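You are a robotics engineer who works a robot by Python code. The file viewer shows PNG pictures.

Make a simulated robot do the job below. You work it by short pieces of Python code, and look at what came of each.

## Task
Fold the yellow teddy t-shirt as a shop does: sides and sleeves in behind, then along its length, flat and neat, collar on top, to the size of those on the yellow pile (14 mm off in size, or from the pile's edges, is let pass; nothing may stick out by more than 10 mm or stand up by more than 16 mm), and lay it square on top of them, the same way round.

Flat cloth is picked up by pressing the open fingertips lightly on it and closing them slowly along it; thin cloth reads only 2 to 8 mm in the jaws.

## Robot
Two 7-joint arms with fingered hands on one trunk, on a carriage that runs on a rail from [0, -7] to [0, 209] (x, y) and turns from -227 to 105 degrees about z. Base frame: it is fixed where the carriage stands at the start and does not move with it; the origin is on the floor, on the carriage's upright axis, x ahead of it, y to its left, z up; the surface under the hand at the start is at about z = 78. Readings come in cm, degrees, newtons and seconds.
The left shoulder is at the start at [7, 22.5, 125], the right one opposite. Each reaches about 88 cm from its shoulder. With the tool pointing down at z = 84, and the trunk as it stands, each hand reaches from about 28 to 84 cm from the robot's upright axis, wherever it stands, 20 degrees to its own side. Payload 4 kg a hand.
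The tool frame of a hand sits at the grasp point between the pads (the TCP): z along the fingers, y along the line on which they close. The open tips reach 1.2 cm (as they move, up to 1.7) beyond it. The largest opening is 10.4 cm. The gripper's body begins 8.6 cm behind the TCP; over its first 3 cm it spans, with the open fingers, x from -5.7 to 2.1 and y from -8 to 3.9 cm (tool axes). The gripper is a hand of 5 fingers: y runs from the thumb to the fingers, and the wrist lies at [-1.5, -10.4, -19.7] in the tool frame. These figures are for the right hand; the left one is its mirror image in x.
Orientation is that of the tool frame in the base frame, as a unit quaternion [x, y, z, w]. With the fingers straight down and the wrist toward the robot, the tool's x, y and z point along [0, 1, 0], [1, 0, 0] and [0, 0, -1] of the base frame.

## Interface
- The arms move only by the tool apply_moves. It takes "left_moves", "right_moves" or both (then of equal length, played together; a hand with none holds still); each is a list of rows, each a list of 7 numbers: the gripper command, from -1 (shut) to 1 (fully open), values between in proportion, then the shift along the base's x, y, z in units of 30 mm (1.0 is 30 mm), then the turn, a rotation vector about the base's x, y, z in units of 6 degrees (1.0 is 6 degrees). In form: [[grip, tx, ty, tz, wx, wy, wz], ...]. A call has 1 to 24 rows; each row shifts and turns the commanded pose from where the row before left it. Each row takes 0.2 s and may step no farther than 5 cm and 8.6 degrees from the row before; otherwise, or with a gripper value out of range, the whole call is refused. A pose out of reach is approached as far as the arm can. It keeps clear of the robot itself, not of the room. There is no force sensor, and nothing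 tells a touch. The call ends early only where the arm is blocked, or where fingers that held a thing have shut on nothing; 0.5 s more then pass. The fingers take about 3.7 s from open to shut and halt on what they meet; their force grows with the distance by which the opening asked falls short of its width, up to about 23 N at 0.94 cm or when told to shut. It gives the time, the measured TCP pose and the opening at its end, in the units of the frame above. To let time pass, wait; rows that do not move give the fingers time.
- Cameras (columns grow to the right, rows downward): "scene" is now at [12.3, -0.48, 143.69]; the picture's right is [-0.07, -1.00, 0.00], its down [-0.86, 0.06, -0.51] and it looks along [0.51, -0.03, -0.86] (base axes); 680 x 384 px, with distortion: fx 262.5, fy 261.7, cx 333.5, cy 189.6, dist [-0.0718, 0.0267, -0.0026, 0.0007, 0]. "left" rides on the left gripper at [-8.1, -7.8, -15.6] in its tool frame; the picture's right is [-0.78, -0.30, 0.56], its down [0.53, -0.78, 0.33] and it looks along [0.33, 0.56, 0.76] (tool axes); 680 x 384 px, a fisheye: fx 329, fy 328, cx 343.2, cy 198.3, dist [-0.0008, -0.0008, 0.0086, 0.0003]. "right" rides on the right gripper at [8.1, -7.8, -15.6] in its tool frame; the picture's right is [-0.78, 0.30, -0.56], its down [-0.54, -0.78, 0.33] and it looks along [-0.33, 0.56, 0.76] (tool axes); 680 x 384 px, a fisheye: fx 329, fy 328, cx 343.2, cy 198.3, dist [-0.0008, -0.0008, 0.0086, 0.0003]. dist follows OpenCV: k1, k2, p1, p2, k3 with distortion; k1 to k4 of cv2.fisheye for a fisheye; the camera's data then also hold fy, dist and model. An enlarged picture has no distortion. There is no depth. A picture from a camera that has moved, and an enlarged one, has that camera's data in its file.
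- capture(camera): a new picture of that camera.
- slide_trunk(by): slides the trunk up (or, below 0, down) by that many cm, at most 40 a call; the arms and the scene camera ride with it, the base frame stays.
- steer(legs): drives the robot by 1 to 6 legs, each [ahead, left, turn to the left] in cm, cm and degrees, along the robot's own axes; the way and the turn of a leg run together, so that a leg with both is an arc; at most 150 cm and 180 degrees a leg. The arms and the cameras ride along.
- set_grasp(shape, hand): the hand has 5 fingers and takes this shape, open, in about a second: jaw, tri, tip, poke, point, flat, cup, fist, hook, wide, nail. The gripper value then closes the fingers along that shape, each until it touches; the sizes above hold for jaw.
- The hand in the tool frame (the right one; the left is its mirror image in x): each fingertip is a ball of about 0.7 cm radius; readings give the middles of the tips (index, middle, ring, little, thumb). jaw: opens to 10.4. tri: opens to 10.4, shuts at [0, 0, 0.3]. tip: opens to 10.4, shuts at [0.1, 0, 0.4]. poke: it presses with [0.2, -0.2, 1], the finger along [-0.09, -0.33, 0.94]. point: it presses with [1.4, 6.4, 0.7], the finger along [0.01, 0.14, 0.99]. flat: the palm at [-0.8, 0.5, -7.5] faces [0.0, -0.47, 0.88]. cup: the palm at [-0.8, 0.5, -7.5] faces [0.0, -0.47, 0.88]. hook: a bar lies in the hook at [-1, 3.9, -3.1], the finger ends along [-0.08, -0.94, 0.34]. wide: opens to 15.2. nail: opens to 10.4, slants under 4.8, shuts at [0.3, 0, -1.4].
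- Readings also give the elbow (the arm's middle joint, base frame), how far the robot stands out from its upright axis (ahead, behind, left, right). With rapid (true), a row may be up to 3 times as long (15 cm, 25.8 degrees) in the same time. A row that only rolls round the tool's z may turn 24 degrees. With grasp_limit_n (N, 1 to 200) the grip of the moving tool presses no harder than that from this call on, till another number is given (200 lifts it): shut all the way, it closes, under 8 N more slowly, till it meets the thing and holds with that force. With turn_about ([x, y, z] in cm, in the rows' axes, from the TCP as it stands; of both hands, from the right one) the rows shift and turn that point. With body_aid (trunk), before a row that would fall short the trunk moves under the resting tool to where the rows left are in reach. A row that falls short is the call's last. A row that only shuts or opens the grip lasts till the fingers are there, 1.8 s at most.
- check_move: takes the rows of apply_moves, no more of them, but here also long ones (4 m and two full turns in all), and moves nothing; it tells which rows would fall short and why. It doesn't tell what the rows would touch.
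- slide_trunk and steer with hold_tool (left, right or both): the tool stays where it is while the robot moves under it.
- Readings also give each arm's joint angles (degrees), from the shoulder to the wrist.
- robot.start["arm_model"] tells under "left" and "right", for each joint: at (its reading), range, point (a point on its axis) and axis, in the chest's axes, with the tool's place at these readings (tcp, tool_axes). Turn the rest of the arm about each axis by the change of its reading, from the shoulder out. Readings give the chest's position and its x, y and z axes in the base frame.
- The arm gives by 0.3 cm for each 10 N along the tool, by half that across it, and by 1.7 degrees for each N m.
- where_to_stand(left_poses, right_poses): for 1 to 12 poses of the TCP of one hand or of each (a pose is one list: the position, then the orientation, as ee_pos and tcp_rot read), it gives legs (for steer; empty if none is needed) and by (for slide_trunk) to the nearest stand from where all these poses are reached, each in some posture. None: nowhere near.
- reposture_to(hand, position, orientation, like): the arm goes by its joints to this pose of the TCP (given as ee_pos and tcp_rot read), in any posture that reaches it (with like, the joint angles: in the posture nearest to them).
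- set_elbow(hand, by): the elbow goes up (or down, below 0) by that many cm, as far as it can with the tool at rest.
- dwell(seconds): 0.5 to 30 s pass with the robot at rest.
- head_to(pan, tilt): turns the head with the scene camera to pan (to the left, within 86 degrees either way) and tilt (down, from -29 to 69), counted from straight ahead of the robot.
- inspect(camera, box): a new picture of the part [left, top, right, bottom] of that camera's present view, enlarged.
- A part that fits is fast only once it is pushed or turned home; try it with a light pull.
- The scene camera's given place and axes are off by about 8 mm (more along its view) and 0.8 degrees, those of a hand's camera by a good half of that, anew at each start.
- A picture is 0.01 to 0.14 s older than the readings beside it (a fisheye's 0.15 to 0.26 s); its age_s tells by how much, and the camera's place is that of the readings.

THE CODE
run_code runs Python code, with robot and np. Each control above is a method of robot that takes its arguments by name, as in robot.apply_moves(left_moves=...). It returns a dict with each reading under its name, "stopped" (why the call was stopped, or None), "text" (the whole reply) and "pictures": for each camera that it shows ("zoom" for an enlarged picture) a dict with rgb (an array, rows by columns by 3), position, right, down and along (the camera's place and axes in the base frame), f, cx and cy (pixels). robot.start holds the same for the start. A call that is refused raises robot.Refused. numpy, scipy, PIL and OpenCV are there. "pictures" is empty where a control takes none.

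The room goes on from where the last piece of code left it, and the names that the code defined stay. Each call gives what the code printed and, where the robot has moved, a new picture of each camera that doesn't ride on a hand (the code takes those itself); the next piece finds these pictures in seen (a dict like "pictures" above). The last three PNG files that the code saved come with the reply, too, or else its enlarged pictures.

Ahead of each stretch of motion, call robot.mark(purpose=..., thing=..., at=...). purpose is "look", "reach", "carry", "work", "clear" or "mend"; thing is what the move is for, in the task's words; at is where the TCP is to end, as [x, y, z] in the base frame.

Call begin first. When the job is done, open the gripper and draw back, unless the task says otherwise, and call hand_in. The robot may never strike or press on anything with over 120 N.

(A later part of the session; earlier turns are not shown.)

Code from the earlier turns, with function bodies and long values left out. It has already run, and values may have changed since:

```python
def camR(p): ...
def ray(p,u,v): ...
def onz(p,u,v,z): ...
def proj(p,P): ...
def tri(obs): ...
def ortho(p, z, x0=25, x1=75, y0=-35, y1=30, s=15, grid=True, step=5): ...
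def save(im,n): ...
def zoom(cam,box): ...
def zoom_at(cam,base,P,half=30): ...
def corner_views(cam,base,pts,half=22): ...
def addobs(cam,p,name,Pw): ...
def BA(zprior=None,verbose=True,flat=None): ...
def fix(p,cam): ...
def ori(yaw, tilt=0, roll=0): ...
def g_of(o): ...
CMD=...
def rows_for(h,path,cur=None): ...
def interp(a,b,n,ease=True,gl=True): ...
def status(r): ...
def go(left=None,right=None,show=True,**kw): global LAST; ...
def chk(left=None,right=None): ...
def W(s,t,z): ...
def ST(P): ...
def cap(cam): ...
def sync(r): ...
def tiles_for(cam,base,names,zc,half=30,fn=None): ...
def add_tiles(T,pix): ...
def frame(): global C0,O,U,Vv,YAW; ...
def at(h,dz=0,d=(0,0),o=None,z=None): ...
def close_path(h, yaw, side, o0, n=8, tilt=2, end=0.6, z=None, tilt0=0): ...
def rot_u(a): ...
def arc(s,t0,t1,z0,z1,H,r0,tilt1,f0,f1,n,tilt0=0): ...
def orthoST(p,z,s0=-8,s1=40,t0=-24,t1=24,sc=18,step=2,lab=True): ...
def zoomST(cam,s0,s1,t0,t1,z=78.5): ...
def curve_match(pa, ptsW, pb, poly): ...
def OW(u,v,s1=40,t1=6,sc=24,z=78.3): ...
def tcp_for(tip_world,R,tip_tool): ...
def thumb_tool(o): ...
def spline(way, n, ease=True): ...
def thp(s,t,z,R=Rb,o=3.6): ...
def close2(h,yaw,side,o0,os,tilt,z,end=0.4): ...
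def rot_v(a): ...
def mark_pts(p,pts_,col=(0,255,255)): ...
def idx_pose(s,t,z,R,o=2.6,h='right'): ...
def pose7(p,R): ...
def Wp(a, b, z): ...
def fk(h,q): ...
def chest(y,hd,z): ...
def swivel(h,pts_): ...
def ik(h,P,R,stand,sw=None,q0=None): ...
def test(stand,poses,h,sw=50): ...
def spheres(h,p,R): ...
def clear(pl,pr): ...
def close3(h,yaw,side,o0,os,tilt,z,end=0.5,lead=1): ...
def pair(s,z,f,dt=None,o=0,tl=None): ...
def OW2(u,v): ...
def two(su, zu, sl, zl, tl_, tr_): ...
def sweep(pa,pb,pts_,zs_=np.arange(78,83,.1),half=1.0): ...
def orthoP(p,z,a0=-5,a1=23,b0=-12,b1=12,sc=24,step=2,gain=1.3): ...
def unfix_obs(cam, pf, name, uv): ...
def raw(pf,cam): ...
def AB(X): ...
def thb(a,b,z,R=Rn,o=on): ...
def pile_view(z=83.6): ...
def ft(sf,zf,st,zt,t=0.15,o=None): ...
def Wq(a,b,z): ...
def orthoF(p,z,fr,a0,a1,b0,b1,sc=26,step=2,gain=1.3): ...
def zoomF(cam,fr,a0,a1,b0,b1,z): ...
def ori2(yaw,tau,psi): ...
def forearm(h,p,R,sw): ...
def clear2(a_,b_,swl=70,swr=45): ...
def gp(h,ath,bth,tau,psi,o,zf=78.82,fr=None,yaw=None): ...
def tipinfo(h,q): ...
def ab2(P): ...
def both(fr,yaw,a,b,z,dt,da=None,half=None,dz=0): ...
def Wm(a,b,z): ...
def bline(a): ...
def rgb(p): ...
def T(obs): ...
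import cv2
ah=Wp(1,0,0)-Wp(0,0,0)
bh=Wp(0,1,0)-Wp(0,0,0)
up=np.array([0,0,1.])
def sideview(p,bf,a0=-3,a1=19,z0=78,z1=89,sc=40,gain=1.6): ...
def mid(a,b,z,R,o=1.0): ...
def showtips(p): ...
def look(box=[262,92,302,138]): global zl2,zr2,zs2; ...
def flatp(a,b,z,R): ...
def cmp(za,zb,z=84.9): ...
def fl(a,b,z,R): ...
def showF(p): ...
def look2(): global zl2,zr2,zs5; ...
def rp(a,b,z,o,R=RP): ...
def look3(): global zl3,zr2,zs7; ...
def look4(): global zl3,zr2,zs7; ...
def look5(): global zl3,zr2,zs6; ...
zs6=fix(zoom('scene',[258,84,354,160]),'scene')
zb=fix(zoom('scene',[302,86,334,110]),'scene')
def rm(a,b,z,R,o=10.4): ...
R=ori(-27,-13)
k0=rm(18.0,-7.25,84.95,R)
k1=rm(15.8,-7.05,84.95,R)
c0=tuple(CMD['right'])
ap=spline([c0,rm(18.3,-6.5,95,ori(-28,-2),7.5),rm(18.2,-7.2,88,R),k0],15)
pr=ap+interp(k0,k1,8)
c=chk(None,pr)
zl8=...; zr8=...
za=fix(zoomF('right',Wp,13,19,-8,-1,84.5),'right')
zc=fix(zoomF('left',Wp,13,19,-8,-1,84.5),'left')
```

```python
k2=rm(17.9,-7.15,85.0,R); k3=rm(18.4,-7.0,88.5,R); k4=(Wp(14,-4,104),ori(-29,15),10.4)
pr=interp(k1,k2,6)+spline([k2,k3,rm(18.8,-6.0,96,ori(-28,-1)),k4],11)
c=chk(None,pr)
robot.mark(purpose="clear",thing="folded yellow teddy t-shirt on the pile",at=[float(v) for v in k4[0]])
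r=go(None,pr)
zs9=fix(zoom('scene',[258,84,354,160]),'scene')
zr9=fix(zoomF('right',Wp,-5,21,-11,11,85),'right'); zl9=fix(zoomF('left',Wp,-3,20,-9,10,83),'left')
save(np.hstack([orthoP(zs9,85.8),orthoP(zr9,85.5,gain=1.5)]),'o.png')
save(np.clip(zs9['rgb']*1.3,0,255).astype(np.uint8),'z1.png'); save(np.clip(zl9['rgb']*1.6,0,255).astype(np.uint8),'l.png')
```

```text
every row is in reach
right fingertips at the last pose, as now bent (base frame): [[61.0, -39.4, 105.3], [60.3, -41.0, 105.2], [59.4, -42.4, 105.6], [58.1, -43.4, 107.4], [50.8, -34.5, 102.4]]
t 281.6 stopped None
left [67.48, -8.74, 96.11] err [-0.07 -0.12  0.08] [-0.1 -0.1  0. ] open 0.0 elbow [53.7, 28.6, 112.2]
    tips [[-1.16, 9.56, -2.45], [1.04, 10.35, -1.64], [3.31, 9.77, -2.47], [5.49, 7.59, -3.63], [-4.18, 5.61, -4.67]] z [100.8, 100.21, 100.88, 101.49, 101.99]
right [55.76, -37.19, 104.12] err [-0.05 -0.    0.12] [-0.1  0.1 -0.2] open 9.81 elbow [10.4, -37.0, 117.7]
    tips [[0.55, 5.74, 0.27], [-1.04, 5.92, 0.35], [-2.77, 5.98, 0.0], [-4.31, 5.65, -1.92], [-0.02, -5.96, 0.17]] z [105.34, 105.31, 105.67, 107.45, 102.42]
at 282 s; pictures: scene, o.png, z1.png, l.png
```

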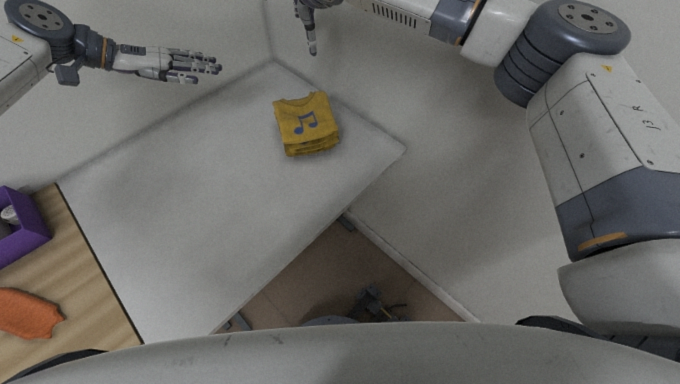

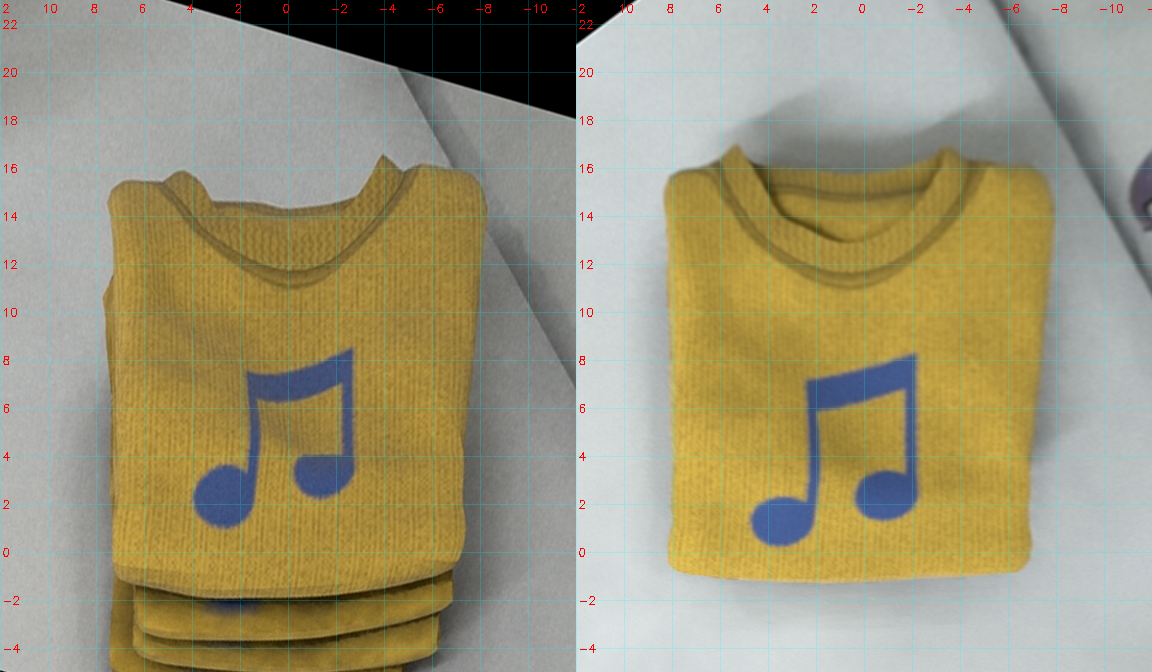

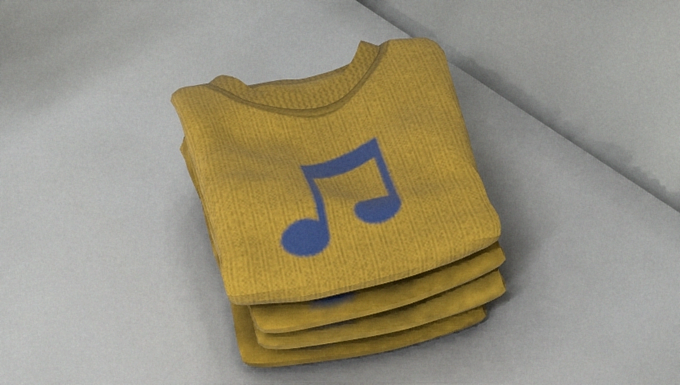

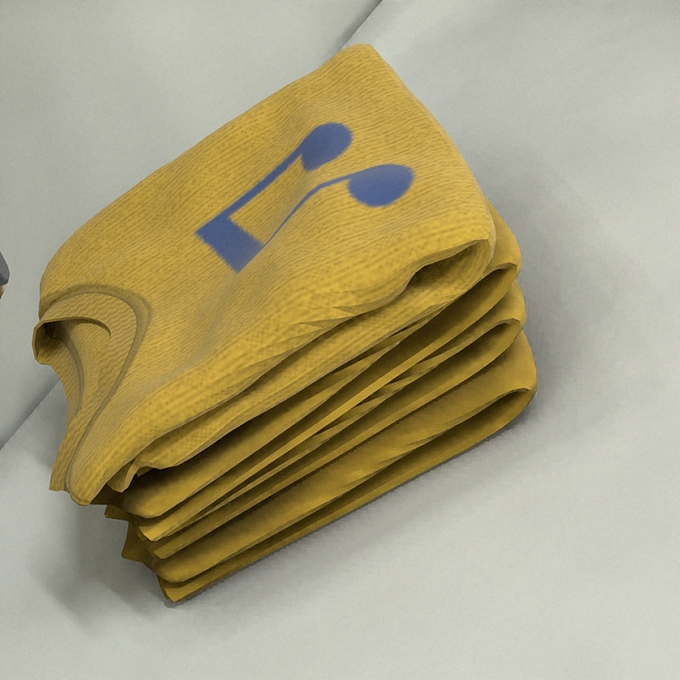

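```python
def onb(p,u,v,b):
    C=np.array(p['position']); X=onz(p,u,v,85.0); d=X-C
    t=(b-AB(C)[1])/(AB(X)[1]-AB(C)[1]); Y=C+t*d; return np.round(AB(Y),1),round(float(Y[2]),2)
print('right-side silhouette',[onb(zl9,u,v,-6.8) for u,v in((48,265),(90,218),(160,170),(250,110),(345,46))])
print('collar rib top R',T([(zs9,362,41),(zl9,38,322)]))
print('collar centre',T([(zs9,300,108),(zl9,111,333)]))
print('note TL',T([(zs9,301,167),(zl9,239,272)]),'TR',T([(zs9,376,138),(zl9,196,232)]),'headL',T([(zs9,304,238),(zl9,381,185)]))
save(sideview(zl9,lambda A:A*0+6.8,a0=-3,a1=19,z0=77,z1=90,sc=45),'l.png')
z=zoom('scene',[270,86,346,162]); save(np.clip(z['rgb']*1.35,0,255).astype(np.uint8),'z1.png')
save(cap('scene')['rgb'],'s.png')
```

```text
right-side silhouette [(array([14.3, -6.8]), 86.44), (array([11.6, -6.8]), 87.01), (array([ 8.1, -6.8]), 86.84), (array([ 4. , -6.8]), 86.58), (array([-0.2, -6.8]), 86.34)]
collar rib top R (array([15.44, -3.78]), 86.36, ([0.20886596569463778, 0.2088659656946429],))
collar centre (array([11.82,  0.68]), 86.22, ([0.2539875361492882, 0.25398753614928393],))
note TL (array([6.69, 1.82]), 86.31, ([0.10637749560627906, 0.1063774956062892],)) TR (array([ 7.84, -2.59]), 86.12, ([0.16459255891852279, 0.16459255891854022],)) headL (array([1.25, 2.88]), 86.69, ([0.1231036073982444, 0.12310360739824255],))
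at 282 s; pictures: l.png, z1.png, s.png
```

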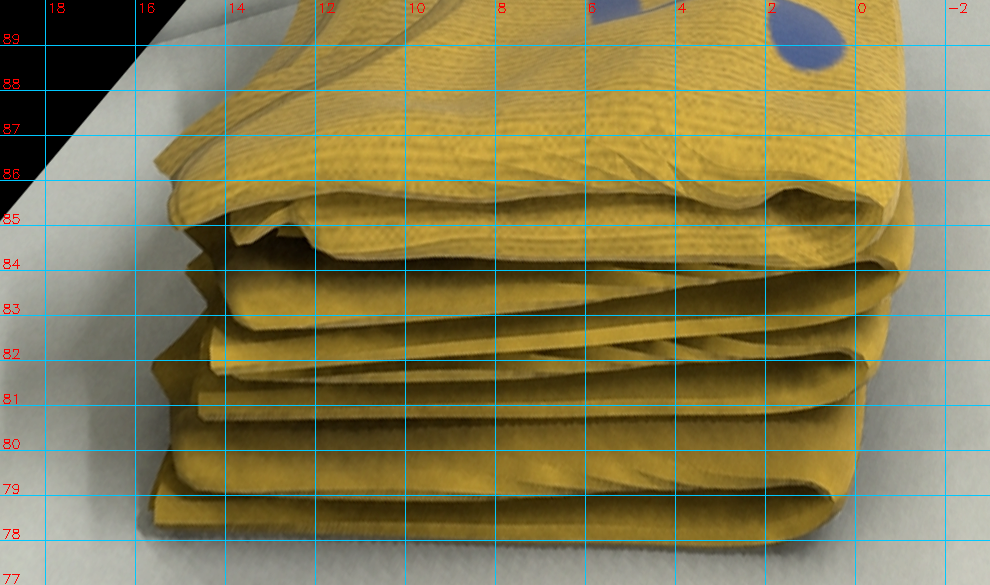

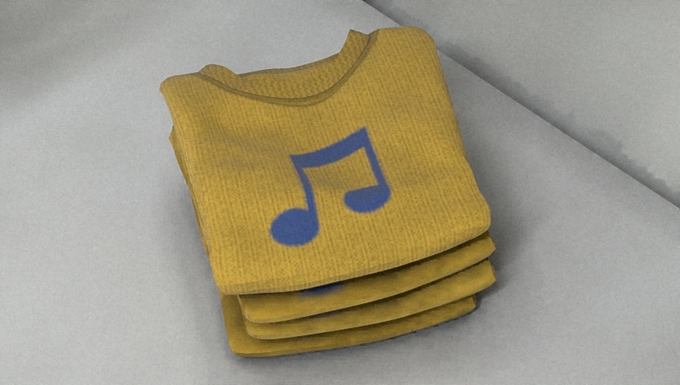

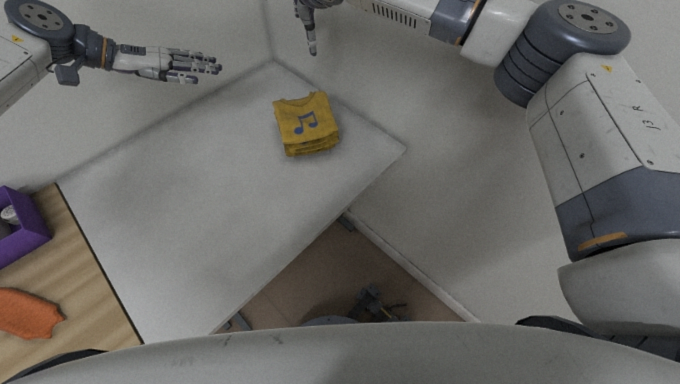

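```python
zl10=fix(zoomF('left',Wp,-1,17,-8,8,86.4),'left'); zr10=fix(zoomF('right',Wp,-1,17,-8,8,86.4),'right'); zs10=fix(zoom('scene',[270,90,342,146]),'scene')
def ortho_raw(p,z,da=0,db=0,sc=20):
    aa=np.arange(18,-2,-1/sc); bb=np.arange(9,-9,-1/sc)
    B,A=np.meshgrid(bb+db,aa+da)
    P=Wp(0,0,0)[None]+A.reshape(-1,1)*ah+B.reshape(-1,1)*bh+z*up[None]
    uv=proj(p,P).astype(np.float32)
    g=p['rgb'].astype(np.float32)[...,:2].mean(2)
    im=cv2.remap(g,uv[:,0].reshape(A.shape),uv[:,1].reshape(A.shape),cv2.INTER_LINEAR)
    im=np.log(im+5)
    return cv2.GaussianBlur(im,(0,0),1.0)-cv2.GaussianBlur(im,(0,0),6)
def ncc(x,y,s=14):
    G=lambda t:cv2.GaussianBlur(t,(0,0),s)
    return G(x*y)/np.sqrt(G(x*x)*G(y*y)+1e-12)
# offset of the left camera against the scene camera from the print
best=None
for da in np.arange(-0.6,0.61,0.1):
  for db in np.arange(-0.6,0.61,0.1):
    pass
def sweep(p,q,da,db):
    zs_=np.arange(85,88.01,0.05)
    C=np.array([ncc(ortho_raw(p,z),ortho_raw(q,z,da,db)) for z in zs_])
    return zs_,C
for nm,p,q,cands in(('scene-left',zs10,zl10,[(-0.3,-0.25),(-0.25,-0.2),(-0.2,-0.15),(-0.35,-0.3),(-0.15,-0.1)]),):
    out=[]
    for da,db in cands:
        zs_,C=sweep(p,q,da,db); out.append((C.max(0)[60:340,50:310].mean(),da,db,zs_,C)); print(da,db,round(out[-1][0],3))
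    _,da,db,zs_,C=max(out,key=lambda t:t[0])
    H=zs_[C.argmax(0)]; Q=C.max(0)
    print('b:   ',' '.join('%5.0f'%b for b in range(6,-7,-2)))
    for a in range(14,-1,-2):
        print('a=%2d'%a,' '.join('%5.1f'%H[int((18-a)*20),int((9-b)*20)] for b in range(6,-7,-2)),'  q',' '.join('%.1f'%Q[int((18-a)*20),int((9-b)*20)] for b in range(6,-7,-2)))
```

```text
-0.3 -0.25 0.392
-0.25 -0.2 0.387
-0.2 -0.15 0.382
-0.35 -0.3 0.395
-0.15 -0.1 0.377
b:        6     4     2     0    -2    -4    -6
a=14  85.9  85.8  85.8  85.4  85.0  85.0  85.0   q 0.1 0.6 0.5 0.6 0.2 0.7 0.2
a=12  85.6  85.8  85.3  86.0  85.9  86.1  86.0   q 0.1 0.5 0.6 0.2 0.5 0.5 0.2
a=10  85.7  86.2  86.4  85.9  85.8  86.4  86.7   q 0.4 0.1 0.2 0.4 0.4 0.2 0.1
a= 8  85.6  86.1  86.0  85.7  85.8  85.8  87.2   q 0.4 0.3 0.6 0.9 0.8 0.6 0.2
a= 6  85.8  87.5  86.1  85.8  85.8  85.8  87.0   q 0.4 0.1 0.5 0.6 0.8 0.7 0.1
a= 4  85.7  86.8  86.8  85.5  86.0  86.0  85.8   q 0.3 0.3 0.5 0.2 0.4 0.4 0.1
a= 2  85.8  86.4  87.7  86.4  86.5  86.5  86.5   q 0.4 0.4 0.4 0.4 0.8 0.5 0.1
a= 0  85.9  86.2  86.2  86.3  86.5  86.6  86.9   q 0.4 0.6 0.7 0.3 0.5 0.1 0.2
at 282 s; pictures: 777_zoom.png, 779_zoom.png, 780_zoom.png
```

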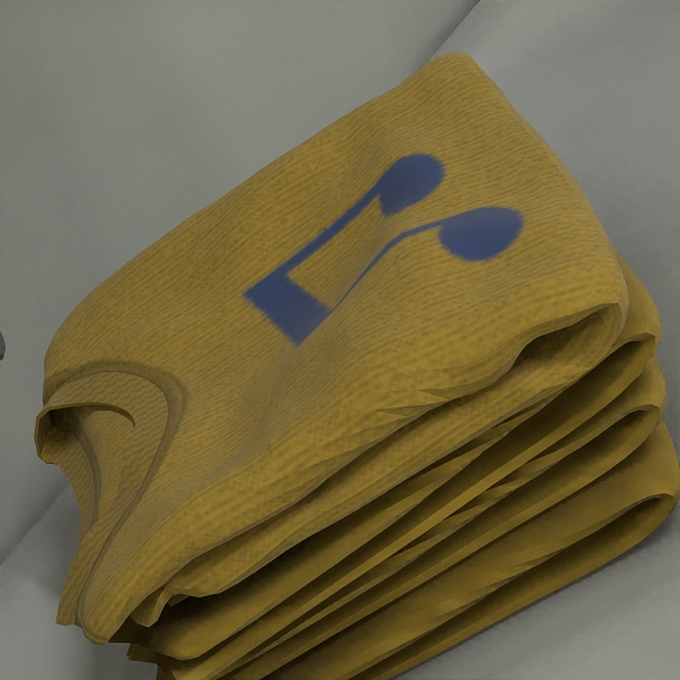

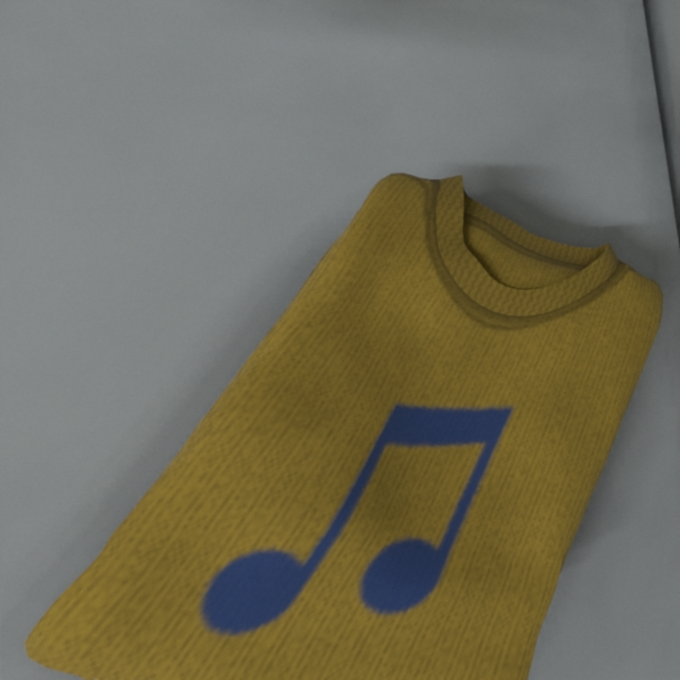

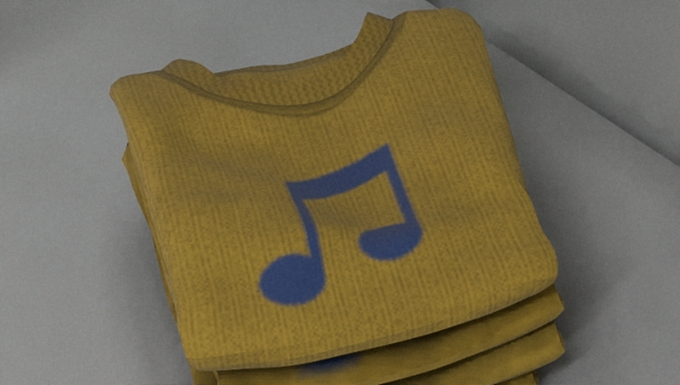

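Request:
hand_in()

```text
Handed in.
```

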